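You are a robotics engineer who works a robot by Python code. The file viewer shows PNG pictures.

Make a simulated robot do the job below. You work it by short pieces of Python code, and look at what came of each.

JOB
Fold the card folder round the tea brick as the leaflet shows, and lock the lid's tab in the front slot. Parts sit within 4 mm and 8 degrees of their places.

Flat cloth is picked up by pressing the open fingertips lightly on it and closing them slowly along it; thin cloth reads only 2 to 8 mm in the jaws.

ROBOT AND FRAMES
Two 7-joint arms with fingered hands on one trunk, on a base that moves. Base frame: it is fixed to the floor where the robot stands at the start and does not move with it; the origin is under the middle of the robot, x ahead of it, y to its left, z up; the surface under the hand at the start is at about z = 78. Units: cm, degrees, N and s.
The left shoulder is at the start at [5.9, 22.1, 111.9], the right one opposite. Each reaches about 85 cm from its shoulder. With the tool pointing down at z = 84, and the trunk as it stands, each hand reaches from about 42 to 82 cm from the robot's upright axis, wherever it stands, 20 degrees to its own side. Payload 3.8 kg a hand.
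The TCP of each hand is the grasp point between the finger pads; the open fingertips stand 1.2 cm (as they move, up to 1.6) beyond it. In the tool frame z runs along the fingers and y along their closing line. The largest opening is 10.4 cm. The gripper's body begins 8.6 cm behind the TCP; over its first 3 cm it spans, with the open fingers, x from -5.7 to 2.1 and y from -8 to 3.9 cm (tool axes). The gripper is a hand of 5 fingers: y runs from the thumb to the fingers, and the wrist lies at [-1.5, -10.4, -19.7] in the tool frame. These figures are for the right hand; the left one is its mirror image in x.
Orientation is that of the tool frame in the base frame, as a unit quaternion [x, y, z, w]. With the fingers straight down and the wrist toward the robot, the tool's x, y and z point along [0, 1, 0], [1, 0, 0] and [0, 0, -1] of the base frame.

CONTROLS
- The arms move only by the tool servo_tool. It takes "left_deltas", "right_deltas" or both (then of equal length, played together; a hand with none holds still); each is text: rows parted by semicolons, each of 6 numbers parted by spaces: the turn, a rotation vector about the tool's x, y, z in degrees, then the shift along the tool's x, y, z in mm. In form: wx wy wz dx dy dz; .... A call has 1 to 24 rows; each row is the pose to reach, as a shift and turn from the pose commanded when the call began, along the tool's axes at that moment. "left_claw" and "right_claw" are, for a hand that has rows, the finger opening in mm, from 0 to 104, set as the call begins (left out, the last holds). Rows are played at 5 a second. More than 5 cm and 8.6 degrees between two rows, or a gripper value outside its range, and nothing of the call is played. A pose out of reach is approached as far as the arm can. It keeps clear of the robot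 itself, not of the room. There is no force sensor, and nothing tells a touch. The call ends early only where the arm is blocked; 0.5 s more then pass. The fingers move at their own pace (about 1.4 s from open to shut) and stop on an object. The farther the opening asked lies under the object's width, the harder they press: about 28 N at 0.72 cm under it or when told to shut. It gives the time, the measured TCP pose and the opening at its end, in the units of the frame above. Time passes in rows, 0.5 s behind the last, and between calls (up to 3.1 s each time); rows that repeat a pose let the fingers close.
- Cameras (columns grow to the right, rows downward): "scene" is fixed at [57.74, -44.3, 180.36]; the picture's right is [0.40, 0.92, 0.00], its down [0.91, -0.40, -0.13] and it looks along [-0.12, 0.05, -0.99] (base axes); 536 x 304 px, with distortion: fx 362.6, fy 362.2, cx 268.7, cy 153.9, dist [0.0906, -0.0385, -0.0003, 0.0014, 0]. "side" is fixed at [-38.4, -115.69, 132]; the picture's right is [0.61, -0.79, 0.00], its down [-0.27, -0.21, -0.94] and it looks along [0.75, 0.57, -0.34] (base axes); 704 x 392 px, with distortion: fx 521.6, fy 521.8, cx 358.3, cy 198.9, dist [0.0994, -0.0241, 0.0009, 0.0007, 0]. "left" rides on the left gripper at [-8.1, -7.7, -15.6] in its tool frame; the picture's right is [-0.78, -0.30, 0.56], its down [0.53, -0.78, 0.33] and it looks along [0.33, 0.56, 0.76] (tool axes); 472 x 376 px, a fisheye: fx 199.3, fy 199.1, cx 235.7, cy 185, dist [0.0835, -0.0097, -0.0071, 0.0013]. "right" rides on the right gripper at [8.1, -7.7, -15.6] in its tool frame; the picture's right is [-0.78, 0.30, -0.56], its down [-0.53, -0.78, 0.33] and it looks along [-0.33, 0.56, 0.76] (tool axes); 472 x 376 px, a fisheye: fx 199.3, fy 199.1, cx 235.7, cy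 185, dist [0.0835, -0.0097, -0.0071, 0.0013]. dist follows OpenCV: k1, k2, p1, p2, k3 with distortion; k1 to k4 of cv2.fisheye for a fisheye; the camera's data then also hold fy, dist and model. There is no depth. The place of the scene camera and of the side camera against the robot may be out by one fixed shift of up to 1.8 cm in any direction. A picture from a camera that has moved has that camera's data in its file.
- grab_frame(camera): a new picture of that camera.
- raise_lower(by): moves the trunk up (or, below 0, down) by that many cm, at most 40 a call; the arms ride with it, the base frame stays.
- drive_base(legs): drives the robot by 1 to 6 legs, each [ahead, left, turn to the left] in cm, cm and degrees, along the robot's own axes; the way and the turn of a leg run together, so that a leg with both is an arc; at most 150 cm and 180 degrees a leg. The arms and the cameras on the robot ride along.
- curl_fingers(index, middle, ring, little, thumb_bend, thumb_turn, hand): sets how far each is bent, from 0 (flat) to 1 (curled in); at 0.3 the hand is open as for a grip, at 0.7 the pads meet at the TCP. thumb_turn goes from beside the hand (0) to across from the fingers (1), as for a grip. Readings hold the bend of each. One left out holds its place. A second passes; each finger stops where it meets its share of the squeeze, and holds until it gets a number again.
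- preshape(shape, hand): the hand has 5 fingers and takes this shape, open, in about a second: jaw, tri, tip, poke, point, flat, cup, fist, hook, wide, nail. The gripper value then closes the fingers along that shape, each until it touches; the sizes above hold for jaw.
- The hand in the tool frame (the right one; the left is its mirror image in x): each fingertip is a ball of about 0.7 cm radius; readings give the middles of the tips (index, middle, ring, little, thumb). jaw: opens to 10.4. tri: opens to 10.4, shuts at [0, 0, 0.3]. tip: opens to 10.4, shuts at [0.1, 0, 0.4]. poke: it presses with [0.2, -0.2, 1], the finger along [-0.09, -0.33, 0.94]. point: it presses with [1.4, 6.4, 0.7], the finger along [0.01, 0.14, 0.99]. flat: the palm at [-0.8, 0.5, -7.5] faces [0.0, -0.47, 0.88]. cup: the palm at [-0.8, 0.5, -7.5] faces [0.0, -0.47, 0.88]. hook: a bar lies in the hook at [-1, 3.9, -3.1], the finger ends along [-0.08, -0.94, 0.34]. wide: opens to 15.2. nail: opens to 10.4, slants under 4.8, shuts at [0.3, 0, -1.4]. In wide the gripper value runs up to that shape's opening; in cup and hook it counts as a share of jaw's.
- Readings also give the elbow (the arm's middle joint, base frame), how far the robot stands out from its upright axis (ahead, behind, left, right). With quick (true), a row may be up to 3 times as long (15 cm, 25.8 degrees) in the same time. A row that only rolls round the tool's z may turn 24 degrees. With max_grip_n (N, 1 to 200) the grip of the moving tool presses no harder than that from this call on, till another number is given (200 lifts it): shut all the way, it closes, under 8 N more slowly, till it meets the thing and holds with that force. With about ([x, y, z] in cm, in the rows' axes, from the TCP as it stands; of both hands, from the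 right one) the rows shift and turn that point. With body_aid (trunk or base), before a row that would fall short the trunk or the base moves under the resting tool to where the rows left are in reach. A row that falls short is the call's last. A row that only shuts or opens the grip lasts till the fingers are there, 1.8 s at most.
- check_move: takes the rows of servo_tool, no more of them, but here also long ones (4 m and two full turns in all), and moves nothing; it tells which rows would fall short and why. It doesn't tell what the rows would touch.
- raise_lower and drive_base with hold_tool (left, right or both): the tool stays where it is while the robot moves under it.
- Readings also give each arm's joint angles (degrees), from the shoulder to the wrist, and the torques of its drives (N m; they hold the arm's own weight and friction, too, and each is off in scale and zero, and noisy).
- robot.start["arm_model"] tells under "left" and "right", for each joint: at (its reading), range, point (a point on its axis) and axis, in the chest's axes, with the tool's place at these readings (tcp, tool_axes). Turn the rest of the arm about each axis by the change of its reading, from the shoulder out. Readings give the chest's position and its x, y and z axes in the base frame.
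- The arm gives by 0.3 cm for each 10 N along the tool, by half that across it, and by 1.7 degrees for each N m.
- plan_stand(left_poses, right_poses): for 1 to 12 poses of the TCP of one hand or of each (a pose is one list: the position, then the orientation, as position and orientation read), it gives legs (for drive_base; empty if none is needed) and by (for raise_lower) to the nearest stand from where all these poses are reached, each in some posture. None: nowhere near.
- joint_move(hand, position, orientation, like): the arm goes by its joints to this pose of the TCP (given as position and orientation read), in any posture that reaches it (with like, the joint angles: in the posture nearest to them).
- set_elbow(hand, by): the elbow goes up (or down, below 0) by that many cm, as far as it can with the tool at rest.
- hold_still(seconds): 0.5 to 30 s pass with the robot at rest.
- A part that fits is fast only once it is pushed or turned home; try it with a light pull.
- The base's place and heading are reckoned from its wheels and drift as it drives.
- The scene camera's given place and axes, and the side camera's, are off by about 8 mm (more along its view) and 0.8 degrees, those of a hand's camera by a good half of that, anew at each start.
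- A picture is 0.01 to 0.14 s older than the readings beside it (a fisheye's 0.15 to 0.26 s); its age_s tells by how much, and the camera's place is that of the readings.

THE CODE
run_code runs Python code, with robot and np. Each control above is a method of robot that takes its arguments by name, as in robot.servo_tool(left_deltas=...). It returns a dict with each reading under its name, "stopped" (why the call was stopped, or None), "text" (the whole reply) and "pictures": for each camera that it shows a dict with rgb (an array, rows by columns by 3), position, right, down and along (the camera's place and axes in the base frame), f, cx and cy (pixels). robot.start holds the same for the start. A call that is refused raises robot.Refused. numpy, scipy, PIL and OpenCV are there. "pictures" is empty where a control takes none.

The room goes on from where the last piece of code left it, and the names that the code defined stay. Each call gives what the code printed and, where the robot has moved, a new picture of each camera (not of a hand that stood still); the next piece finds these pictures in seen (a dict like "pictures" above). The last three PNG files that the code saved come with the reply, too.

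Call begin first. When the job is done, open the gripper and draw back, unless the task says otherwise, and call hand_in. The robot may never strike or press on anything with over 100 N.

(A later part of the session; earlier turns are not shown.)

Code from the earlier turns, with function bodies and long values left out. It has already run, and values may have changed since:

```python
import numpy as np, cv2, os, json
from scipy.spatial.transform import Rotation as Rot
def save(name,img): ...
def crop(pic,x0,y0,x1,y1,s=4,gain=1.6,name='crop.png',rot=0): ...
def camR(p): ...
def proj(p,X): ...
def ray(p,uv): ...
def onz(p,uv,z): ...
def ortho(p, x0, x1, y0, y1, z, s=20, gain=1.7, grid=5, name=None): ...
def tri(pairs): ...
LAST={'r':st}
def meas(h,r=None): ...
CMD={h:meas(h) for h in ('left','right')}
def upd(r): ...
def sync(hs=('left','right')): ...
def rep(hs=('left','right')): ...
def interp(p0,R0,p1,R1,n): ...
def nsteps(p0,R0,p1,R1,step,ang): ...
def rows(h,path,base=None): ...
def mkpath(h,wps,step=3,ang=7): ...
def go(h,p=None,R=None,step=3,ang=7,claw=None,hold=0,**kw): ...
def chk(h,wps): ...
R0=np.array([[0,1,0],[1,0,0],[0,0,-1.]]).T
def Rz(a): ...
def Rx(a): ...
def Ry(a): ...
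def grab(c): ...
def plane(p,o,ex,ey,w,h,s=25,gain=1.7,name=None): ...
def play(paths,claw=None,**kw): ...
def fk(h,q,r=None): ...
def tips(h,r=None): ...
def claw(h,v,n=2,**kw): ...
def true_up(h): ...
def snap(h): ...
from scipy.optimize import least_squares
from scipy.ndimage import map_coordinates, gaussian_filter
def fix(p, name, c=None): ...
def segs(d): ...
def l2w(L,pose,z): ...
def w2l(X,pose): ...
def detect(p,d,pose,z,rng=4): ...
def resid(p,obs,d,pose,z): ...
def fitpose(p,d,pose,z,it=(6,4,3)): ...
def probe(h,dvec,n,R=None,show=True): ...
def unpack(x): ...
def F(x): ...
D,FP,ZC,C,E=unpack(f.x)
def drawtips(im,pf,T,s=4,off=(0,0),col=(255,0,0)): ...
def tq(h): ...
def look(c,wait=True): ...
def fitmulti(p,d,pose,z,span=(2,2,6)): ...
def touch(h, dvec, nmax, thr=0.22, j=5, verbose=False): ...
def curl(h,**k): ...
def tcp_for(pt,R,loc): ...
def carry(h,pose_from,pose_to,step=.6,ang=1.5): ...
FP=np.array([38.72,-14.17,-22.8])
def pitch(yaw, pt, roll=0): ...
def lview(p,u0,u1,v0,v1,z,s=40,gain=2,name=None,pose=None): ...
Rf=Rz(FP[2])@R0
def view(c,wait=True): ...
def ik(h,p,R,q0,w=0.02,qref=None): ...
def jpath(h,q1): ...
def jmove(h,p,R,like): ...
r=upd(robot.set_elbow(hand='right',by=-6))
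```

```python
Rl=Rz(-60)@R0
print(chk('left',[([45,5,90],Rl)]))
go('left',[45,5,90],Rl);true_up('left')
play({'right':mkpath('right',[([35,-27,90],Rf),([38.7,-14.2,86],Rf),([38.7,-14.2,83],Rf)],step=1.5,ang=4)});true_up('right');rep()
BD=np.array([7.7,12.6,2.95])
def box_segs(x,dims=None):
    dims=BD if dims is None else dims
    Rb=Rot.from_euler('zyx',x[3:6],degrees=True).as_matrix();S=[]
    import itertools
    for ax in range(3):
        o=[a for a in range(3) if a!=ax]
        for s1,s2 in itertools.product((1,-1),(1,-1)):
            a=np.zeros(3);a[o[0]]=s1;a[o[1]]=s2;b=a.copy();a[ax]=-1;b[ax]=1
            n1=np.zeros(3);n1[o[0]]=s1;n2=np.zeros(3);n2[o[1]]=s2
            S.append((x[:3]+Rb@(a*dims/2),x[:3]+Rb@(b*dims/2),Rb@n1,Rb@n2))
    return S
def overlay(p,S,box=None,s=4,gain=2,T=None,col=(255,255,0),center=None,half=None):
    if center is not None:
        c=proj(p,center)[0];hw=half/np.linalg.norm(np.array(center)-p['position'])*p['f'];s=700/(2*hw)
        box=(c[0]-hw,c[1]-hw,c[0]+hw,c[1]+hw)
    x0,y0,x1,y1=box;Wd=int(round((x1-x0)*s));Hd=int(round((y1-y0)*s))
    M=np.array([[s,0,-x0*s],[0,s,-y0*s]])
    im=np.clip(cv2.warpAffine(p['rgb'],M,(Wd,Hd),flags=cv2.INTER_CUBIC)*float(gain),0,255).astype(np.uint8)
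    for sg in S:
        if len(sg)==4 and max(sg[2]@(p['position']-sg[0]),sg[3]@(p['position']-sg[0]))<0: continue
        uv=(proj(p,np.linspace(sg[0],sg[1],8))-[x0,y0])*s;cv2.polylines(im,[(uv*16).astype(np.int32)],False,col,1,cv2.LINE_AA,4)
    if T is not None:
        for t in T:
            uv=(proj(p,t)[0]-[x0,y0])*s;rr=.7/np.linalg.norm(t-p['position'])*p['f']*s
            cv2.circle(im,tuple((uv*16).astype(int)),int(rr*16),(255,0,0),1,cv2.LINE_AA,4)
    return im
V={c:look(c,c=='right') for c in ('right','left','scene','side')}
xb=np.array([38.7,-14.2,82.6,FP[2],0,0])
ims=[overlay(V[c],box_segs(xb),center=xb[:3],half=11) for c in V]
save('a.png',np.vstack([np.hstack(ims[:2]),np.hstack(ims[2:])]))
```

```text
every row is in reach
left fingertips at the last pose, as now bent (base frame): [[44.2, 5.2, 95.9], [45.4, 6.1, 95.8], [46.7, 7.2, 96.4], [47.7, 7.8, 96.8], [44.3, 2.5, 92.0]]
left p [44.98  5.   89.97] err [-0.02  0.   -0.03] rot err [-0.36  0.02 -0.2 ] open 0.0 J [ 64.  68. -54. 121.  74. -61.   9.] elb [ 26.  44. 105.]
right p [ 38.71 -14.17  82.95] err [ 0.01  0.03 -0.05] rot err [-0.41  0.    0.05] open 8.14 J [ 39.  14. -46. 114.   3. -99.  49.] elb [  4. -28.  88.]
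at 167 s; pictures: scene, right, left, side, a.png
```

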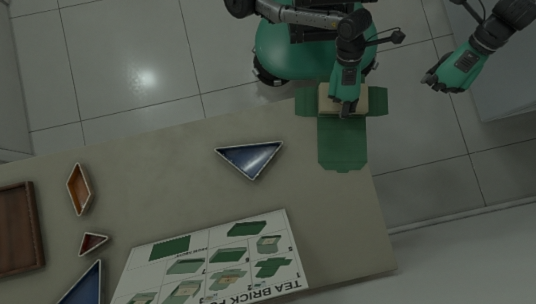

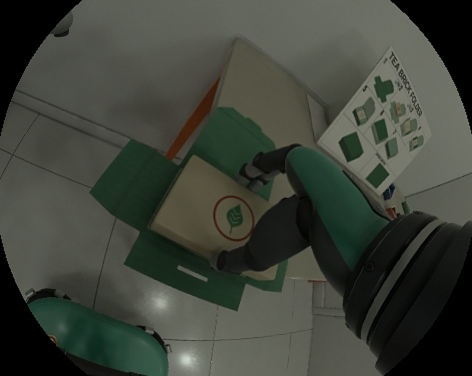

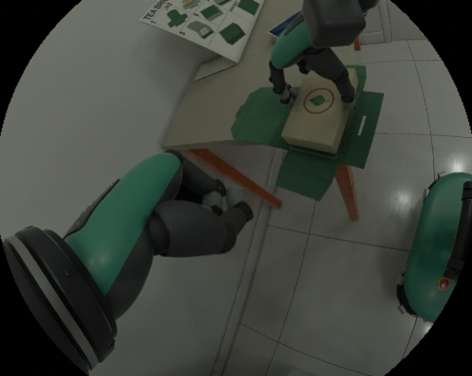

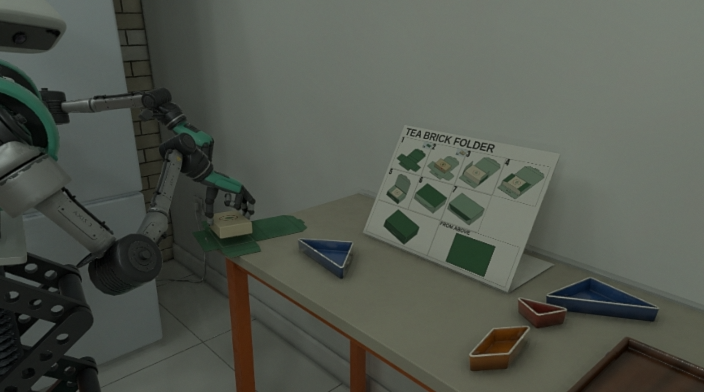

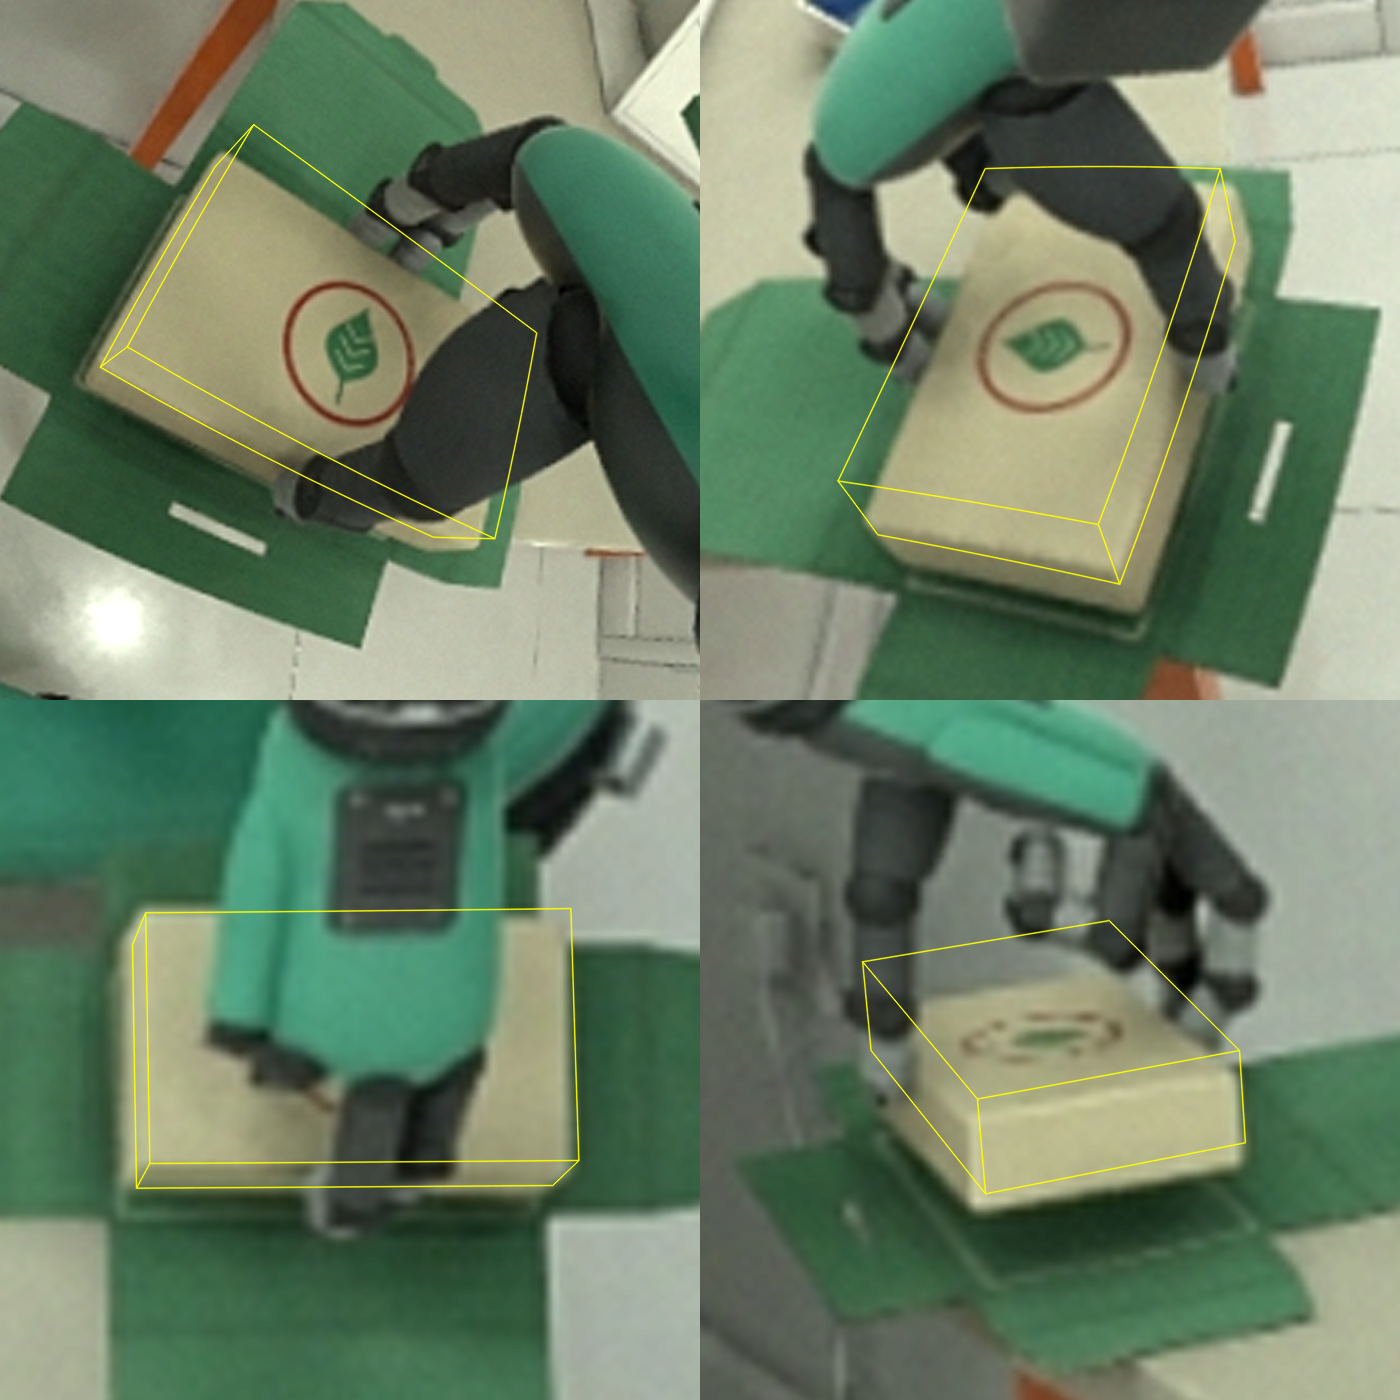

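```python
def unov(p,center,half,xy):
    c=proj(p,center)[0];hw=half/np.linalg.norm(np.array(center)-p['position'])*p['f'];s=700/(2*hw)
    return c-hw+(np.array(xy,float)%700)/s
c0=xb[:3].copy()
pts=[('right',(222,151),(1,1,1)),('right',(83,385),(-1,1,-1)),('right',(350,353),(0,0,1)),('right',(480,549),(-1,-1,1)),
('left',(867,520),(1,1,1)),('left',(1127,564),(-1,1,1)),('left',(1141,615),(-1,1,-1)),('left',(1055,346),(0,0,1)),('left',(1234,183),(-1,-1,1)),
('scene',(133,906),(-1,-1,1)),('scene',(575,1165),(1,1,1)),('side',(972,1213),(-1,-1,-1)),('side',(1243,1165),(1,-1,-1)),('side',(1042,1038),(0,0,1)),('side',(1108,972),(1,1,1))]
def fb(x):
    Rb=Rot.from_euler('zyx',x[3:6],degrees=True).as_matrix()
    return np.concatenate([proj(V[c],x[:3]+Rb@(np.array(k)*BD/2))[0]-unov(V[c],c0,11,xy) for c,xy,k in pts])
f=least_squares(fb,xb,loss='soft_l1');xb=f.x;print(xb,f.fun)
def edgefit(segf,x0,Vs,rngs=(3,2),prior=None,thr=3,dens=.5,vis=None,ret=False):
    x=np.array(x0,float)
    for rng in rngs:
        OBS=[];ts=np.arange(-rng,rng+.01,.1);S=segf(x)
        for p in Vs:
            im=p['rgb'].astype(float);o=[]
            for k,sg in enumerate(S):
                a,b=sg[0],sg[1]
                if len(sg)==4 and max(sg[2]@(p['position']-a),sg[3]@(p['position']-a))<0: continue
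                Ln=np.linalg.norm(b-a)
                for t in np.linspace(min(.4,.4/Ln),1-min(.4,.4/Ln),max(2,int(Ln/dens))):
                    X=a+(b-a)*t
                    if vis is not None and not vis(x,p,X,k): continue
                    uv=proj(p,[X,X+(b-a)*.01]);tg=uv[1]-uv[0];tg/=np.linalg.norm(tg);nr=np.array([-tg[1],tg[0]])
                    if not(6<uv[0,0]<im.shape[1]-6 and 6<uv[0,1]<im.shape[0]-6): continue
                    pr=np.array([np.mean([map_coordinates(im[...,ch],((uv[0]+tg*oo)[::-1,None]+nr[::-1,None]*ts),order=3,prefilter=False) for oo in (-1,0,1)],0) for ch in range(3)])
                    dark=(pr.max(0)<45)&(pr[1]-pr[0]<6)
                    if dark.any(): continue
                    g=np.linalg.norm(np.gradient(pr,axis=1),axis=0)*10;i=np.argmax(g)
                    if g[i]<thr or i<3 or i>len(ts)-4: continue
                    o.append((k,t,*(uv[0]+nr*ts[i]),*nr,min(1,g[i]/10)))
            OBS.append(np.array(o).reshape(-1,7))
        def res(xx):
            S=segf(xx);A=np.array([s[0] for s in S]);B=np.array([s[1] for s in S]);r=[]
            for p,o in zip(Vs,OBS):
                if len(o)==0: continue
                k=o[:,0].astype(int);r.append(((proj(p,A[k]+(B[k]-A[k])*o[:,1:2])-o[:,2:4])*o[:,4:6]).sum(1)*o[:,6])
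            if prior is not None: r.append((xx-np.array(x0))/np.array(prior)*.5)
            return np.concatenate(r)
        f=least_squares(res,x,loss='cauchy',f_scale=.6);x=f.x
    print('n',[len(o) for o in OBS],'med',np.median(np.abs(f.fun)).round(2))
    return x
xx=edgefit(lambda x:box_segs(x[:6],x[6:]),np.r_[xb,BD],list(V.values()));print(xx)
ims=[overlay(V[c],box_segs(xx[:6],xx[6:]),center=c0,half=11) for c in V]
save('a.png',np.vstack([np.hstack(ims[:2]),np.hstack(ims[2:])]))
for c in V: print(c,fitpose(V[c],D,FP,ZC,it=(5,3))[0])
```

```text
[ 38.4  -13.99  81.57 -22.86   2.75  -4.15] [ 0.06  0.54  0.67  0.53 -0.12  0.14 -0.93 -0.87  0.08 -0.52 -1.62  0.13  0.14 -0.77 -0.07  0.04 -0.36  0.47  1.99 -0.01 -0.67 -0.17  0.06 -0.39
 -1.13 -0.32 -0.72 -0.2  -0.87 -0.45]
n [49, 65, 74, 75] med 0.16
[ 38.46 -14.07  81.45 -23.19   2.6   -4.46   7.9   12.95   2.86]
right [ 38.71 -14.15 -22.8 ]
left [ 38.69 -14.13 -22.76]
scene [ 38.75 -14.2  -22.86]
side [ 38.66 -14.38 -22.94]
at 167 s; pictures: a.png
```

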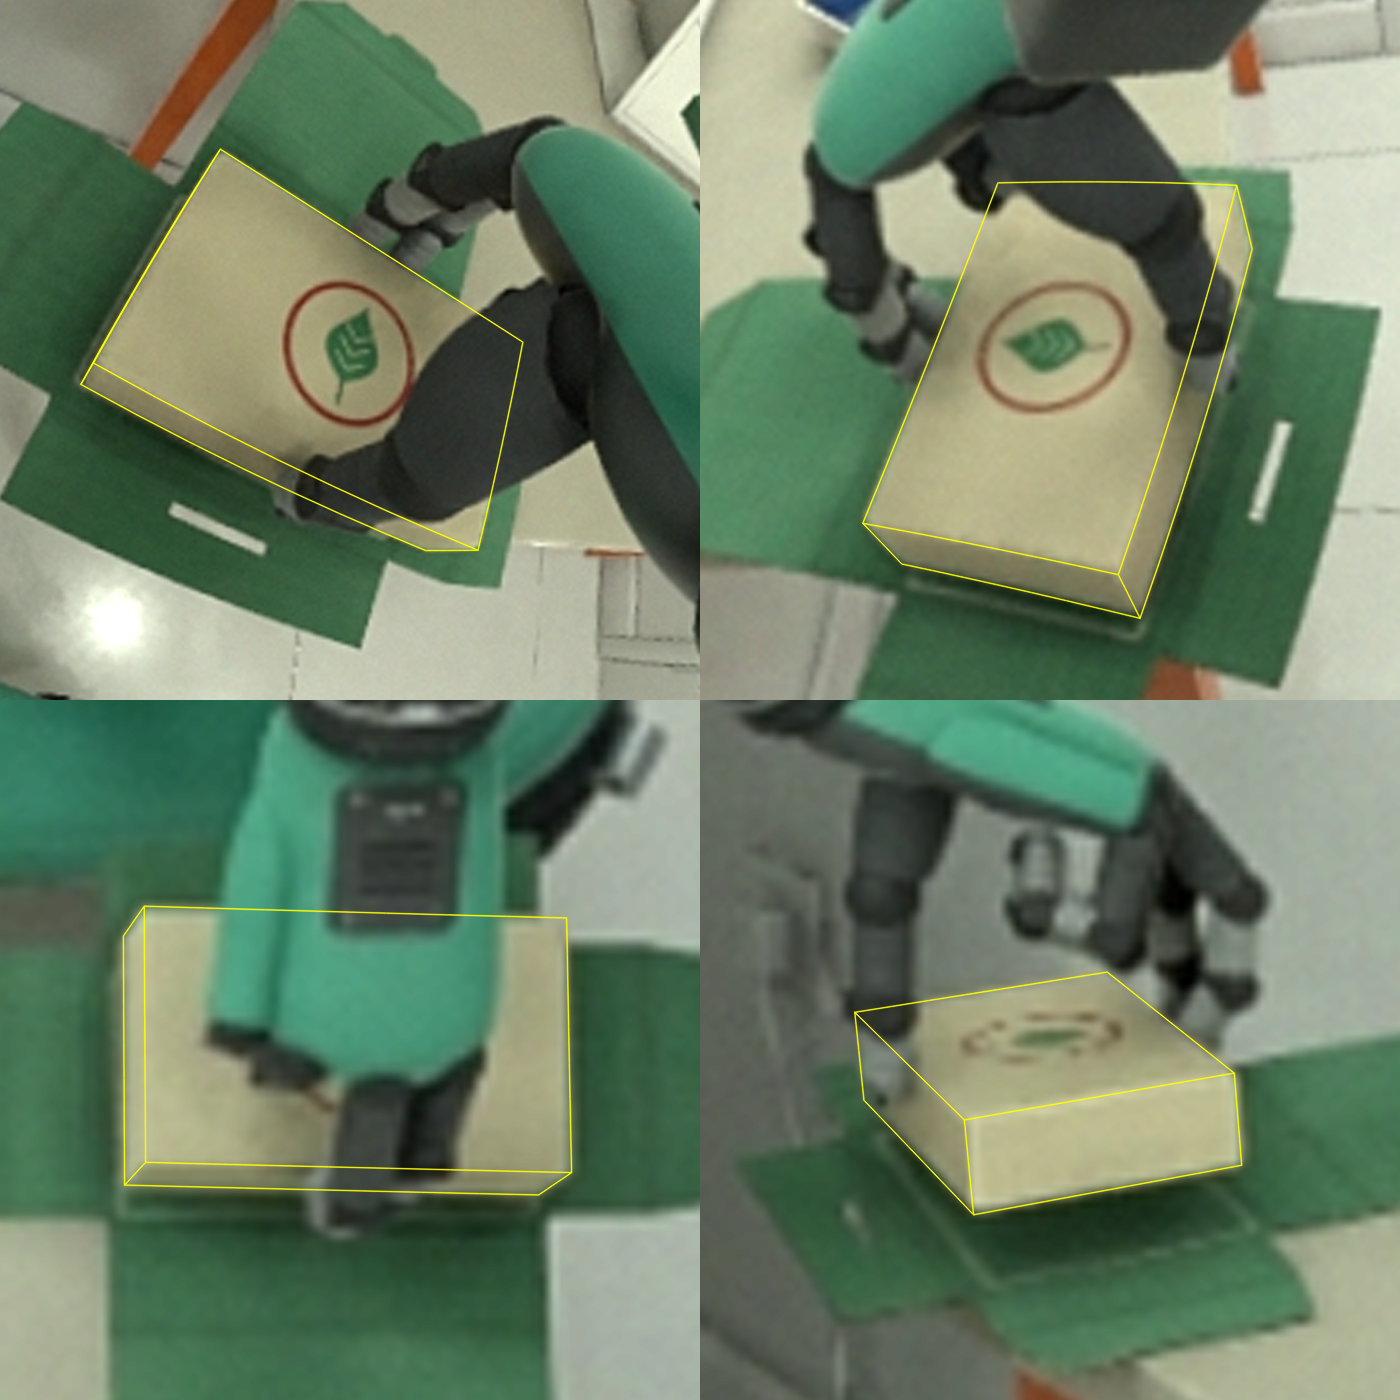

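```python
BD=np.array([7.85,12.9,2.88]);xb=xx[:6]
def place_to(xb,pt,yaw):
    Rb=Rot.from_euler('zyx',xb[3:6],degrees=True).as_matrix();dR=Rz(yaw)@Rb.T
    p,R=CMD['right'];return go('right',dR@(p-xb[:3])+np.array(pt),dR@R,step=.6,ang=2)
tgt=np.array([38.72,-14.16,80.25])
place_to(xb,tgt,-22.8);rep(['right'])
V={c:look(c,c=='right') for c in ('right','left','scene','side')}
xb=edgefit(box_segs,np.r_[tgt,-22.8,0,0],list(V.values()),rngs=(4,3,2));print(xb)
for c in V: print(c,fitpose(V[c],D,FP,ZC,it=(5,3))[0])
ims=[overlay(V[c],box_segs(xb),center=tgt,half=11) for c in V]
save('a.png',np.vstack([np.hstack(ims[:2]),np.hstack(ims[2:])]))
```

```text
right p [ 38.77 -14.42  81.78] err [-0.12 -0.01 -0.02] rot err [-0.24  0.17 -0.31] open 8.14 J [ 35.  16. -43. 115.   5. -93.  50.] elb [  2. -29.  87.]
n [49, 63, 73, 74] med 0.32
[ 38.67 -14.27  80.21 -23.19   0.01   0.2 ]
right [ 38.78 -14.17 -22.89]
left [ 38.7  -14.12 -22.74]
scene [ 38.75 -14.19 -22.86]
side [ 38.67 -14.39 -22.83]
at 169 s; pictures: scene, right, side, a.png
```

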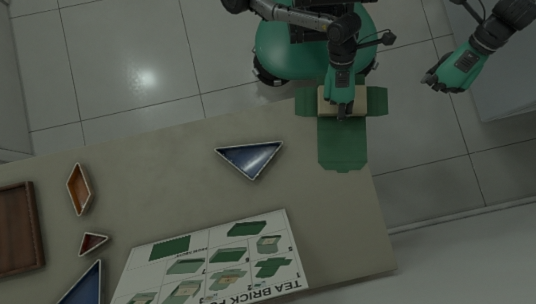

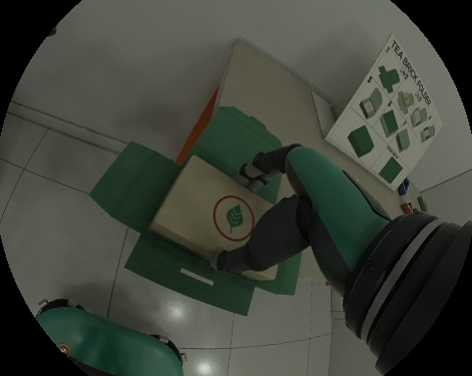

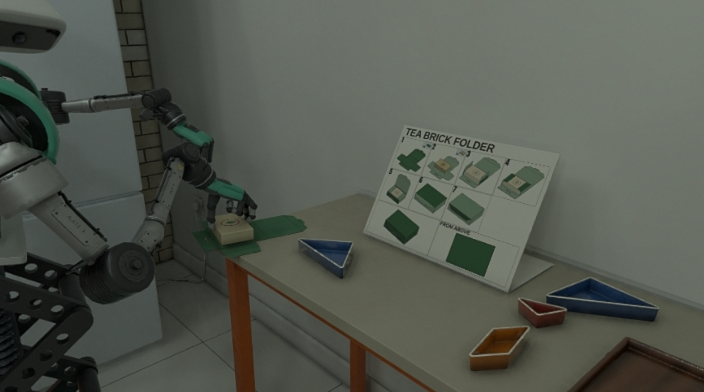

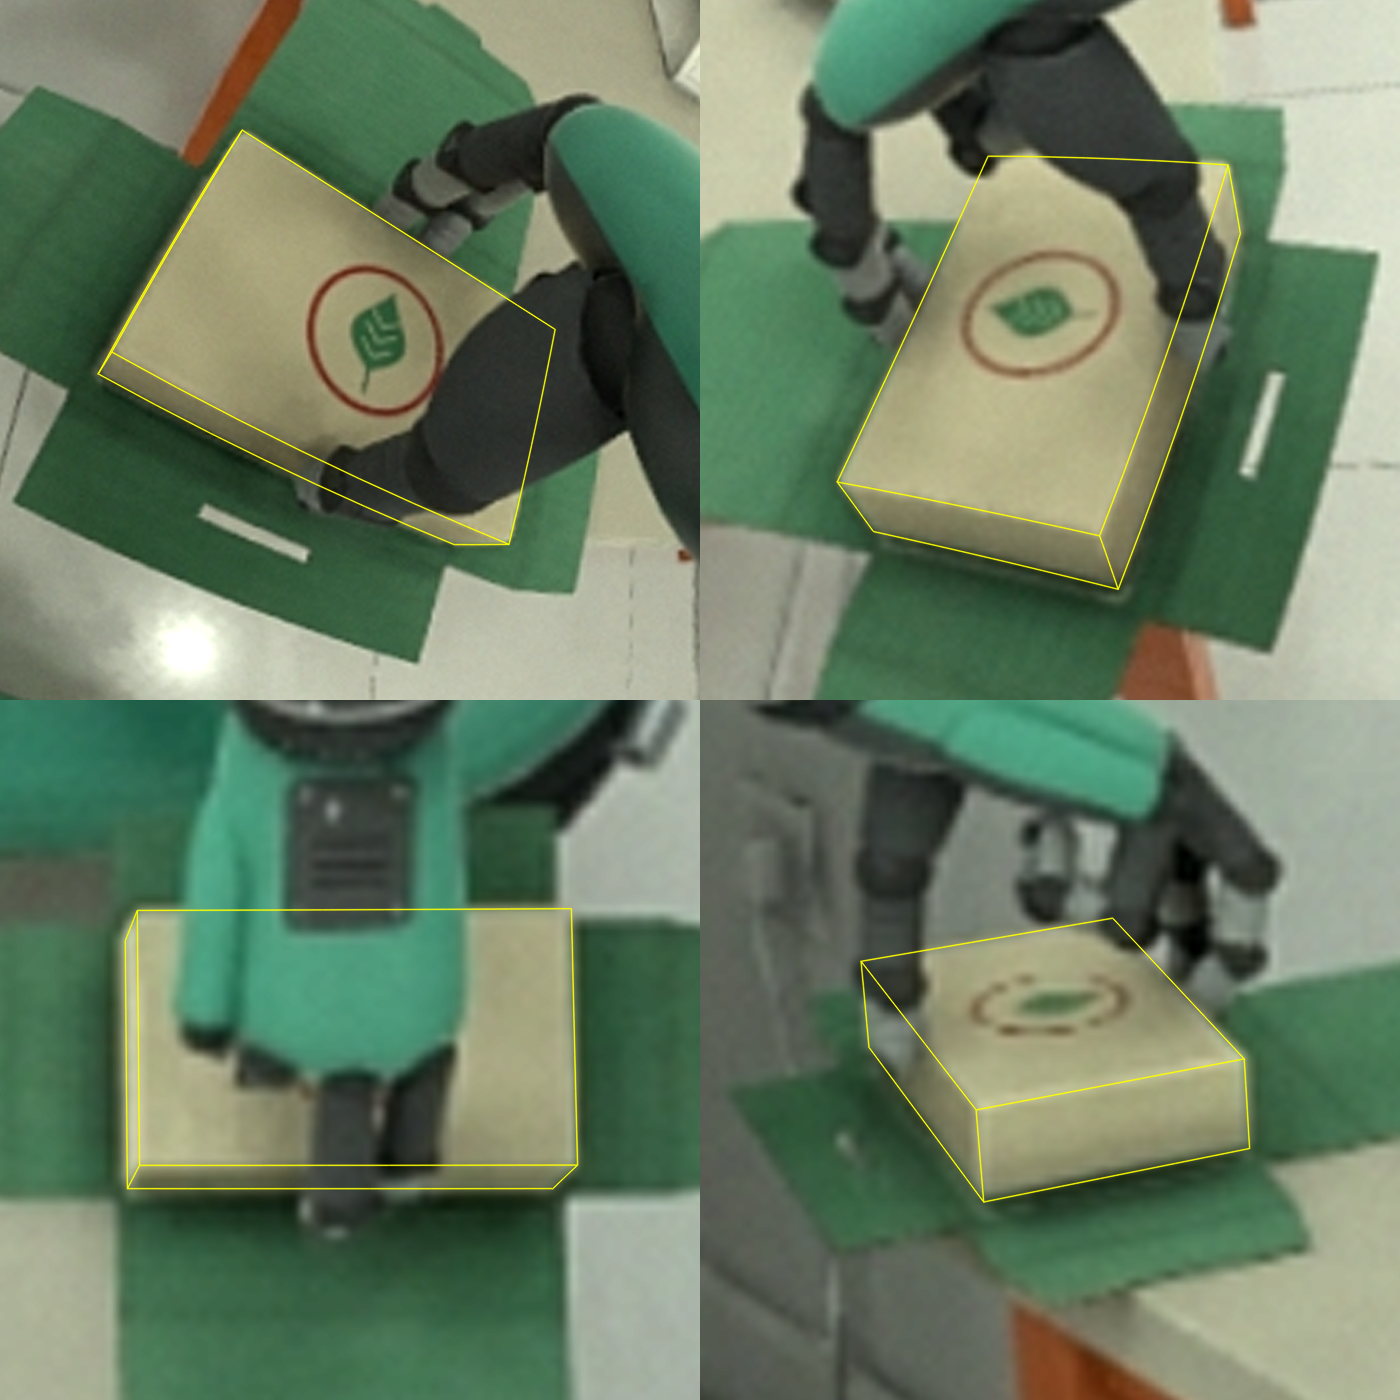

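```python
xb[4:]=0
place_to(xb,[38.69,-14.16,79.95],-22.83)
t0=tq('right');print(t0)
for i in range(4):
    go('right',CMD['right'][0]+[0,0,-.1]);print(meas('right')[0],tq('right'))
claw('right',100,5)
go('right',CMD['right'][0]+[0,0,5],step=1)
go('right',[36,-24,88],Rz(-5)@R0)
V={c:look(c,c=='right') for c in ('right','left','scene','side')}
xb=edgefit(box_segs,np.r_[38.7,-14.16,79.7,-22.8,0,0],list(V.values()),rngs=(4,3,2));print(xb)
for c in V: print(c,fitpose(V[c],D,FP,ZC,it=(5,3))[0])
ims=[overlay(V[c],box_segs(xb),center=tgt,half=11) for c in V]
save('a.png',np.vstack([np.hstack(ims[:2]),np.hstack(ims[2:])]))
```

```text
[ 9.56 -1.86  4.75  5.97 -0.84  1.04 -0.12]
[ 38.84 -14.26  81.51] [ 9.64 -2.17  4.67  5.75 -0.8   0.96 -0.14]
[ 38.91 -14.2   81.43] [10.26 -3.22  4.5   5.61 -0.87  1.   -0.13]
[ 38.95 -14.2   81.4 ] [10.37 -3.48  4.66  5.54 -0.77  1.02 -0.15]
[ 39.   -14.32  81.19] [ 9.12 -2.56  3.8   4.65 -0.63  0.56 -0.18]
n [79, 89, 59, 109] med 0.25
[ 38.85 -14.16  79.71 -22.5   -0.71  -0.57]
right [ 38.8  -14.2  -22.87]
left [ 38.69 -14.11 -22.76]
scene [ 38.74 -14.2  -22.83]
side [ 38.65 -14.39 -22.72]
at 181 s; pictures: scene, right, side, a.png
```

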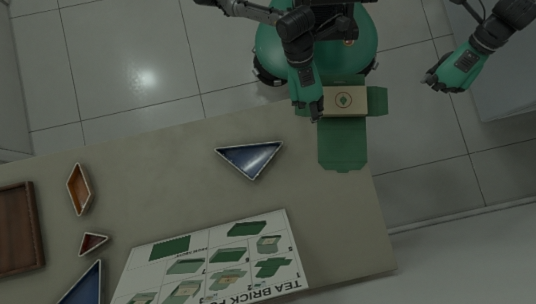

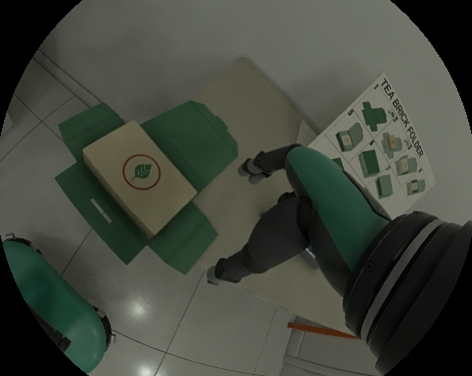

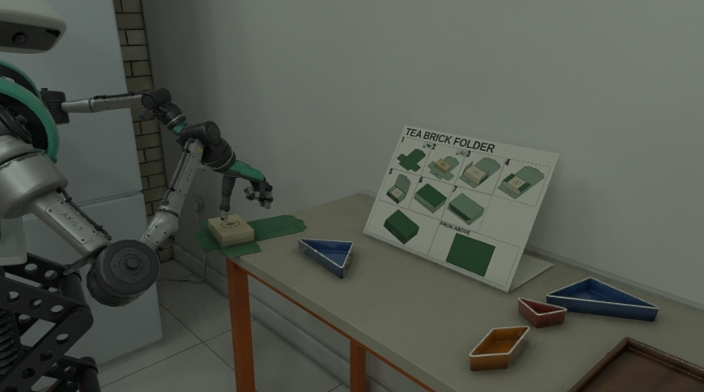

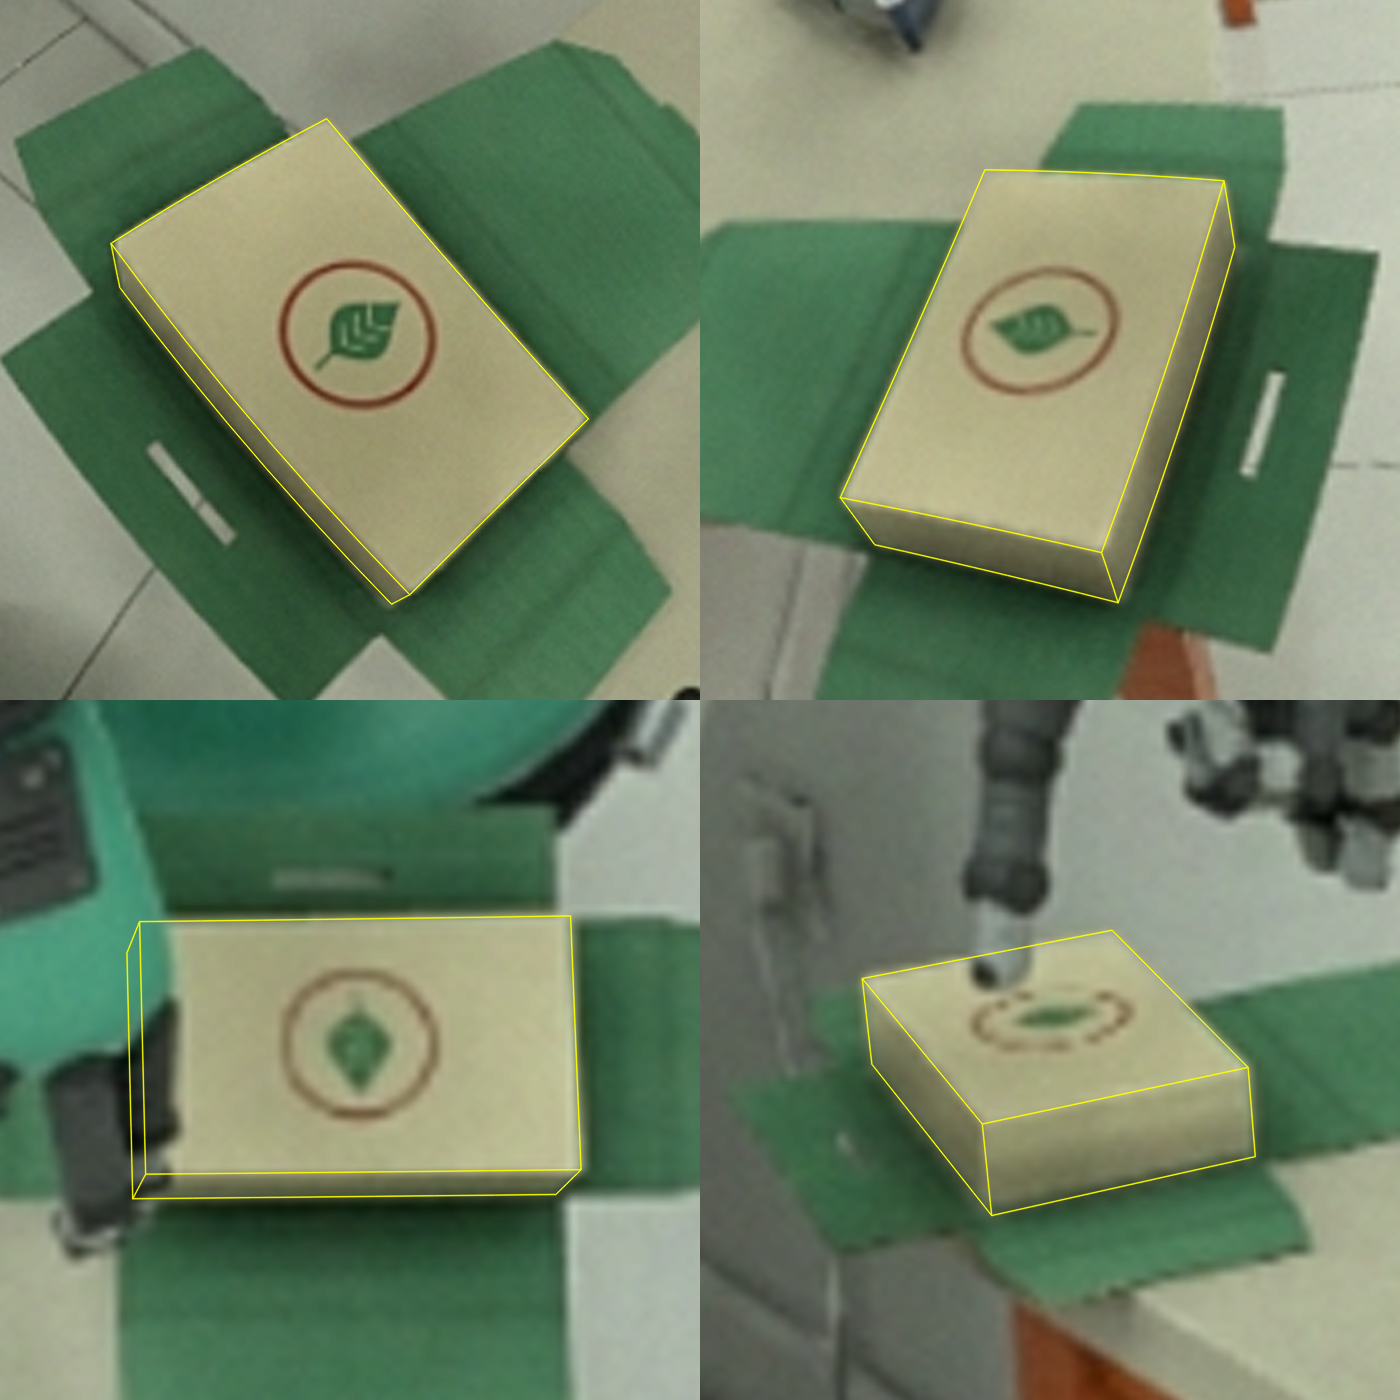

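```python
FP=np.array([38.74,-14.17,-22.82]);ZF=78.22
Wd,UF,UB,HS,LF,HF,HB,LL,LT,TAB=6.82,-4.73,4.07,3.25,3.01,3.47,3.61,9.33,2.22,.85
def L(u,v,h,pose=None):
    pose=FP if pose is None else pose
    return l2w([u,v],pose,ZF+h)[0]
def toL(X,pose=None):
    pose=FP if pose is None else pose
    X=np.atleast_2d(X);return np.c_[w2l(X,pose),X[:,2]-ZF]
AN=['aL','bL','aR','bR','aF','aB','aLid','aT']
def panels(a):
    aL,bL,aR,bR,aF,aB,aD,aT=np.radians(a);Pn={}
    Pn['base']=[(UF,Wd,0),(UB,Wd,0),(UB,-Wd,0),(UF,-Wd,0)]
    for n,s,x,y in (('L',1,aL,bL),('R',-1,aR,bR)):
        v1=Wd+HS*np.cos(x);h1=HS*np.sin(x);v2=v1+LF*np.cos(x+y);h2=h1+LF*np.sin(x+y)
        Pn['w'+n]=[(UF,s*Wd,0),(UF,s*v1,h1),(UB,s*v1,h1),(UB,s*Wd,0)]
        Pn['f'+n]=[(UF,s*v1,h1),(-4.07,s*v2,h2),(3.45,s*v2,h2),(UB,s*v1,h1)]
    fr=lambda r,v:(UF-r*np.cos(aF),v,r*np.sin(aF))
    Pn['F']=[fr(0,Wd),fr(HF,Wd),fr(HF,-Wd),fr(0,-Wd)]
    Pn['slot']=[fr(1.15,1.9),fr(1.52,1.9),fr(1.52,-1.9),fr(1.15,-1.9)]
    u1=UB+HB*np.cos(aB);h1=HB*np.sin(aB);u2=u1+LL*np.cos(aB+aD);h2=h1+LL*np.sin(aB+aD)
    Pn['B']=[(UB,Wd,0),(u1,Wd,h1),(u1,-Wd,h1),(UB,-Wd,0)]
    Pn['lid']=[(u1,Wd,h1),(u2,Wd,h2),(u2,-Wd,h2),(u1,-Wd,h1)]
    t=lambda r,v:(u2+r*np.cos(aB+aD+aT),v,h2+r*np.sin(aB+aD+aT))
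    Pn['T']=[t(0,Wd),t(LT,4.81),t(LT,1.7),t(LT+.45,1.7),t(LT+TAB,1.3),t(LT+TAB,-1.3),t(LT+.45,-1.7),t(LT,-1.7),t(LT,-4.81),t(0,-Wd)]
    return {k:np.array(v,float) for k,v in Pn.items()}
def fsegs(a,pose=None,only=None):
    pose=FP if pose is None else pose;S=[]
    for k,v in panels(a).items():
        if k=='base' or (only and k not in only): continue
        w=l2w(v[:,:2],pose,0);w[:,2]=ZF+v[:,2]
        for i in range(len(w)-(0 if k=='slot' else 1)): S.append((w[i],w[(i+1)%len(w)]))
    return S
ANG=np.zeros(8)
def show(V,center,half=11,a=None,name='a.png',only=None,T=True,gain=2,draw=True):
    a=ANG if a is None else a
    TT=np.vstack([tips('left')[[0,4]],tips('right')[[0,4]]]) if T else None
    ims=[overlay(V[c],fsegs(a,only=only) if draw else [],center=center,half=half,T=TT,gain=gain) for c in V]
    if len(ims)==4: im=np.vstack([np.hstack(ims[:2]),np.hstack(ims[2:])])
    else: im=np.hstack(ims)
    save(name,im)
def lookall(cs=('right','left','scene','side')):
    return {c:look(c,i==0) for i,c in enumerate(cs)}
def ftip(h,i=0): return np.array(LAST['r'][h+'_fingertips'][i])
def tipgo(h,pt,R=None,loc=None,**k):
    R=CMD[h][1] if R is None else R;loc=ftip(h) if loc is None else loc
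    return go(h,tcp_for(pt,R,loc),R,**k)
upd(robot.preshape(shape='poke',hand='right'));print(LAST['r']['right_fingertips'])
upd(robot.preshape(shape='point',hand='left'));curl('left',index=0.0);curl('left',index=0.0)
Rh=pitch(FP[2]+25,0);Rl=pitch(FP[2]-55,38)
print(chk('right',[(tcp_for(L(.5,-1.5,3.6),Rh,ftip('right')),Rh)]))
print(chk('left',[(tcp_for(L(-3,18,-2),Rl,ftip('left')),Rl),(tcp_for(L(-.5,11.5,-1.5),Rl,ftip('left')),Rl),(tcp_for(L(-.5,7.5,4.7),Rl,ftip('left')),Rl)]))
```

```text
[[0.2, 0.32, 0.36], [-0.91, -0.4, -4.53], [-2.51, -0.85, -4.9], [-3.93, -0.91, -5.54], [1.01, 0.09, -4.0]]
[0.01, 1.0, 1.0, 1.0, 1.0, 0.87] [[-1.27, 9.56, -2.51], [1.05, -0.69, -5.77], [2.48, -1.05, -6.25], [3.72, -0.97, -6.63], [-1.8, 3.18, -2.58]]
[0.0, 1.0, 1.0, 1.0, 1.0, 0.87] [[-1.27, 9.56, -2.51], [1.05, -0.69, -5.77], [2.48, -1.05, -6.25], [3.72, -0.97, -6.63], [-1.8, 3.18, -2.58]]
every row is in reach
right fingertips at the last pose, as now bent (base frame): [[38.6, -15.7, 81.7], [38.3, -16.9, 86.7], [38.0, -18.5, 87.5], [38.0, -19.8, 88.2], [38.2, -15.4, 86.1]]
every row is in reach
left fingertips at the last pose, as now bent (base frame): [[41.2, -7.1, 83.0], [41.2, 3.3, 79.2], [42.5, 4.1, 79.4], [43.6, 4.6, 79.7], [39.5, -2.2, 79.1]]
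at 186 s; pictures: scene, right, left, side
```

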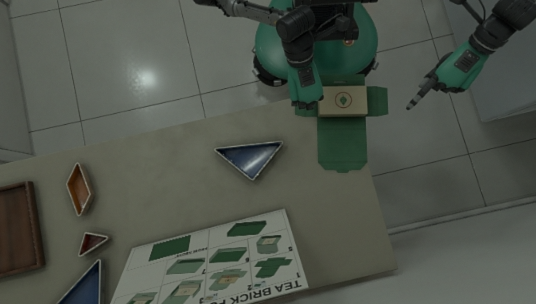

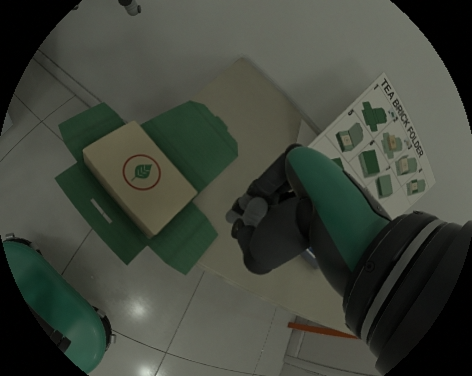

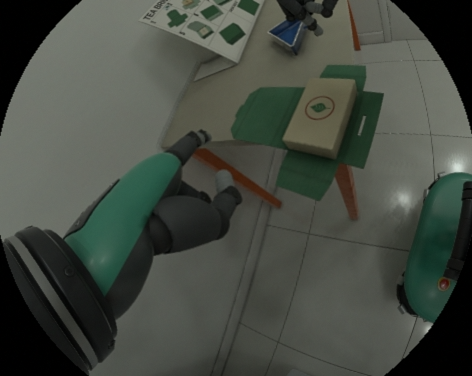

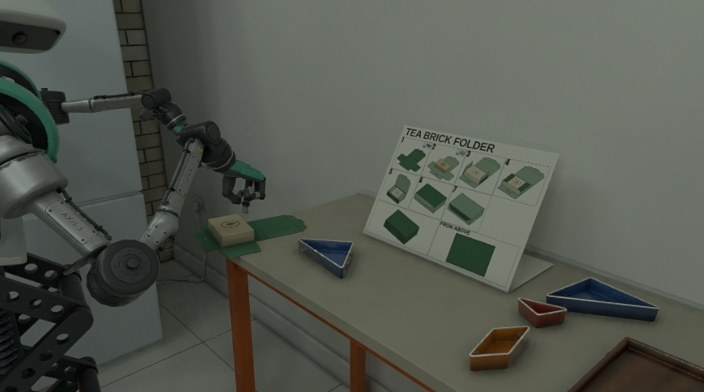

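```python
tipgo('right',L(.5,-1.5,7),Rh);tipgo('right',L(.5,-1.5,4.4),Rh,step=1);true_up('right')
touch('right',[0,0,-.12],14,thr=.3);print(toL(tips('right')[0]))
LOC=ftip('left')
tipgo('left',L(-5,21,5),Rl);tipgo('left',L(-4,17,-2),Rl);true_up('left');tipgo('left',L(-.5,11.5,-1.8),Rl,step=1.5);rep()
print(toL(tips('left')))
V=lookall();show(V,L(0,7,1),11)
```

```text
touch cmd [ 38.65 -16.01  82.13] meas [ 38.78 -16.02  82.27] dtq [-0.46 -0.66 -0.41 -0.9   0.2  -0.37 -0.07]
[[ 0.63 -1.46  3.82]]
left p [42.89  2.64 68.42] err [ 0.17 -0.11 -0.14] rot err [ 0.24 -0.22  0.16] open 4.93 J [  10.   45.  -28.   90.  132.  -36. -102.] elb [16. 41. 90.]
right p [ 38.71 -15.94  82.3 ] err [0.06 0.07 0.17] rot err [ 0.17 -0.16  0.25] open 0.0 J [ 38.  23. -40. 115.  22. -85.  26.] elb [  2. -33.  89.]
[[-0.3  11.43 -1.96]
 [-4.2  21.03 -5.66]
 [-3.37 22.33 -5.49]
 [-2.45 23.18 -5.14]
 [-3.64 15.3  -5.82]]
at 199 s; pictures: scene, right, left, side, a.png
```

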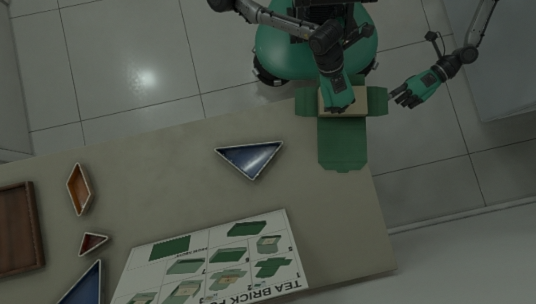

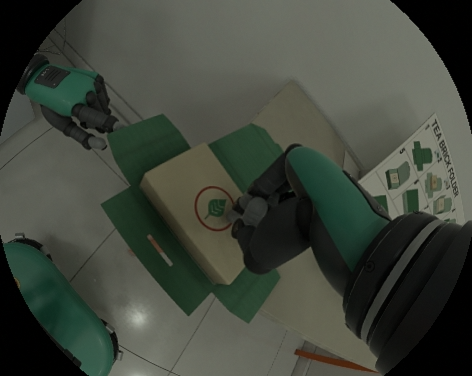

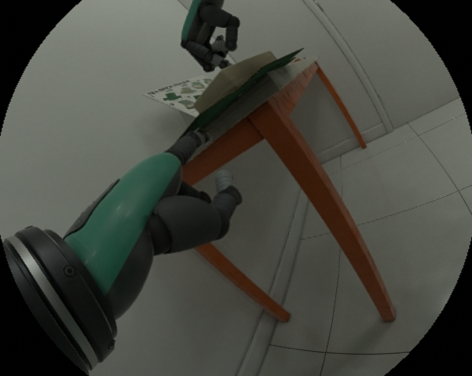

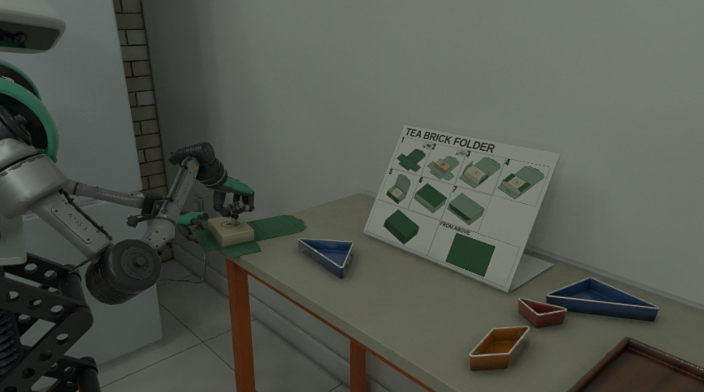

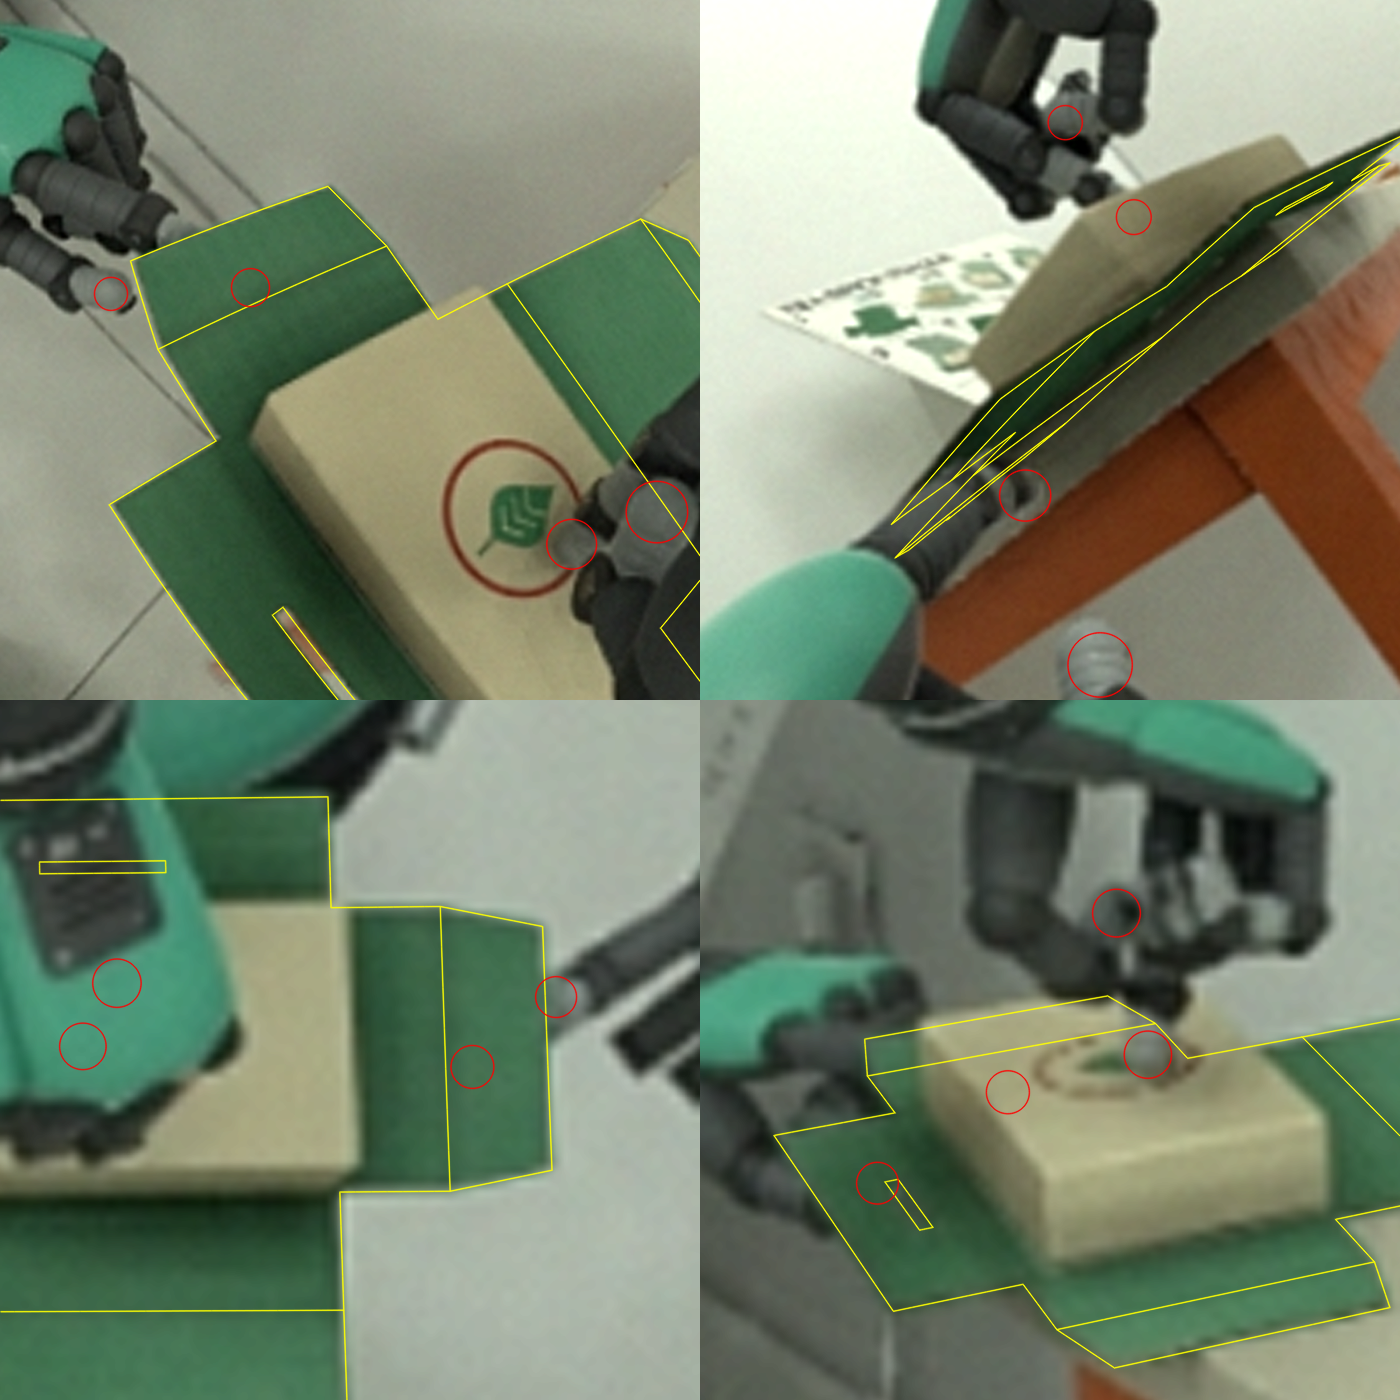

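```python
def sidept(s,th,r,off=.78,u=-.4,hinge=(Wd,0)):
    t=np.radians(th);return L(u,s*(hinge[0]+r*np.cos(t)+off*np.sin(t)),hinge[1]+r*np.sin(t)-off*np.cos(t))
def tippath(h,pts,R=None,loc=None,step=.6,ang=4,hold=1):
    loc=ftip(h) if loc is None else loc
    Rs=R if isinstance(R,list) else [CMD[h][1] if R is None else R]*len(pts)
    p0,Rp=CMD[h];t0=p0+Rp@loc;path=[]
    for pt,Rn in zip(pts,Rs):
        for tt,RR in interp(t0,Rp,np.array(pt),Rn,nsteps(t0,Rp,np.array(pt),Rn,step,ang)): path.append((tt-RR@loc,RR))
        t0,Rp=np.array(pt),Rn
    return play({h:path+[path[-1]]*hold})
def fitang(V,idx,a0=None,only=None,rngs=(5,3,2),prior=30):
    a0=np.array(ANG if a0 is None else a0,float)
    def sf(x):
        a=a0.copy();a[idx]=x;return fsegs(a,only=only)
    x=edgefit(sf,a0[idx],list(V.values()),rngs=rngs,prior=[prior]*len(idx));a=a0.copy();a[idx]=x;return a
tippath('left',[sidept(1,t,4.7) for t in range(0,61,6)],loc=LOC)
V=lookall();a=ANG.copy();a[0]=60;a=fitang(V,[0,1],a,['wL','fL']);print(a,tq('left'));show(V,L(0,7,2),9,a,only=['wL','fL'])
tippath('left',[sidept(1,t,4.7) for t in range(54,-10,-6)],loc=LOC)
V=lookall();show(V,L(0,7,2),9,a,only=['wL','fL'],name='b.png')
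```

```text
n [18, 21, 51, 11] med 0.35
[64.99  4.99  0.    0.    0.    0.    0.    0.  ] [9.96 5.   4.83 5.56 0.55 0.24 0.06]
at 207 s; pictures: scene, left, side, a.png, b.png
```

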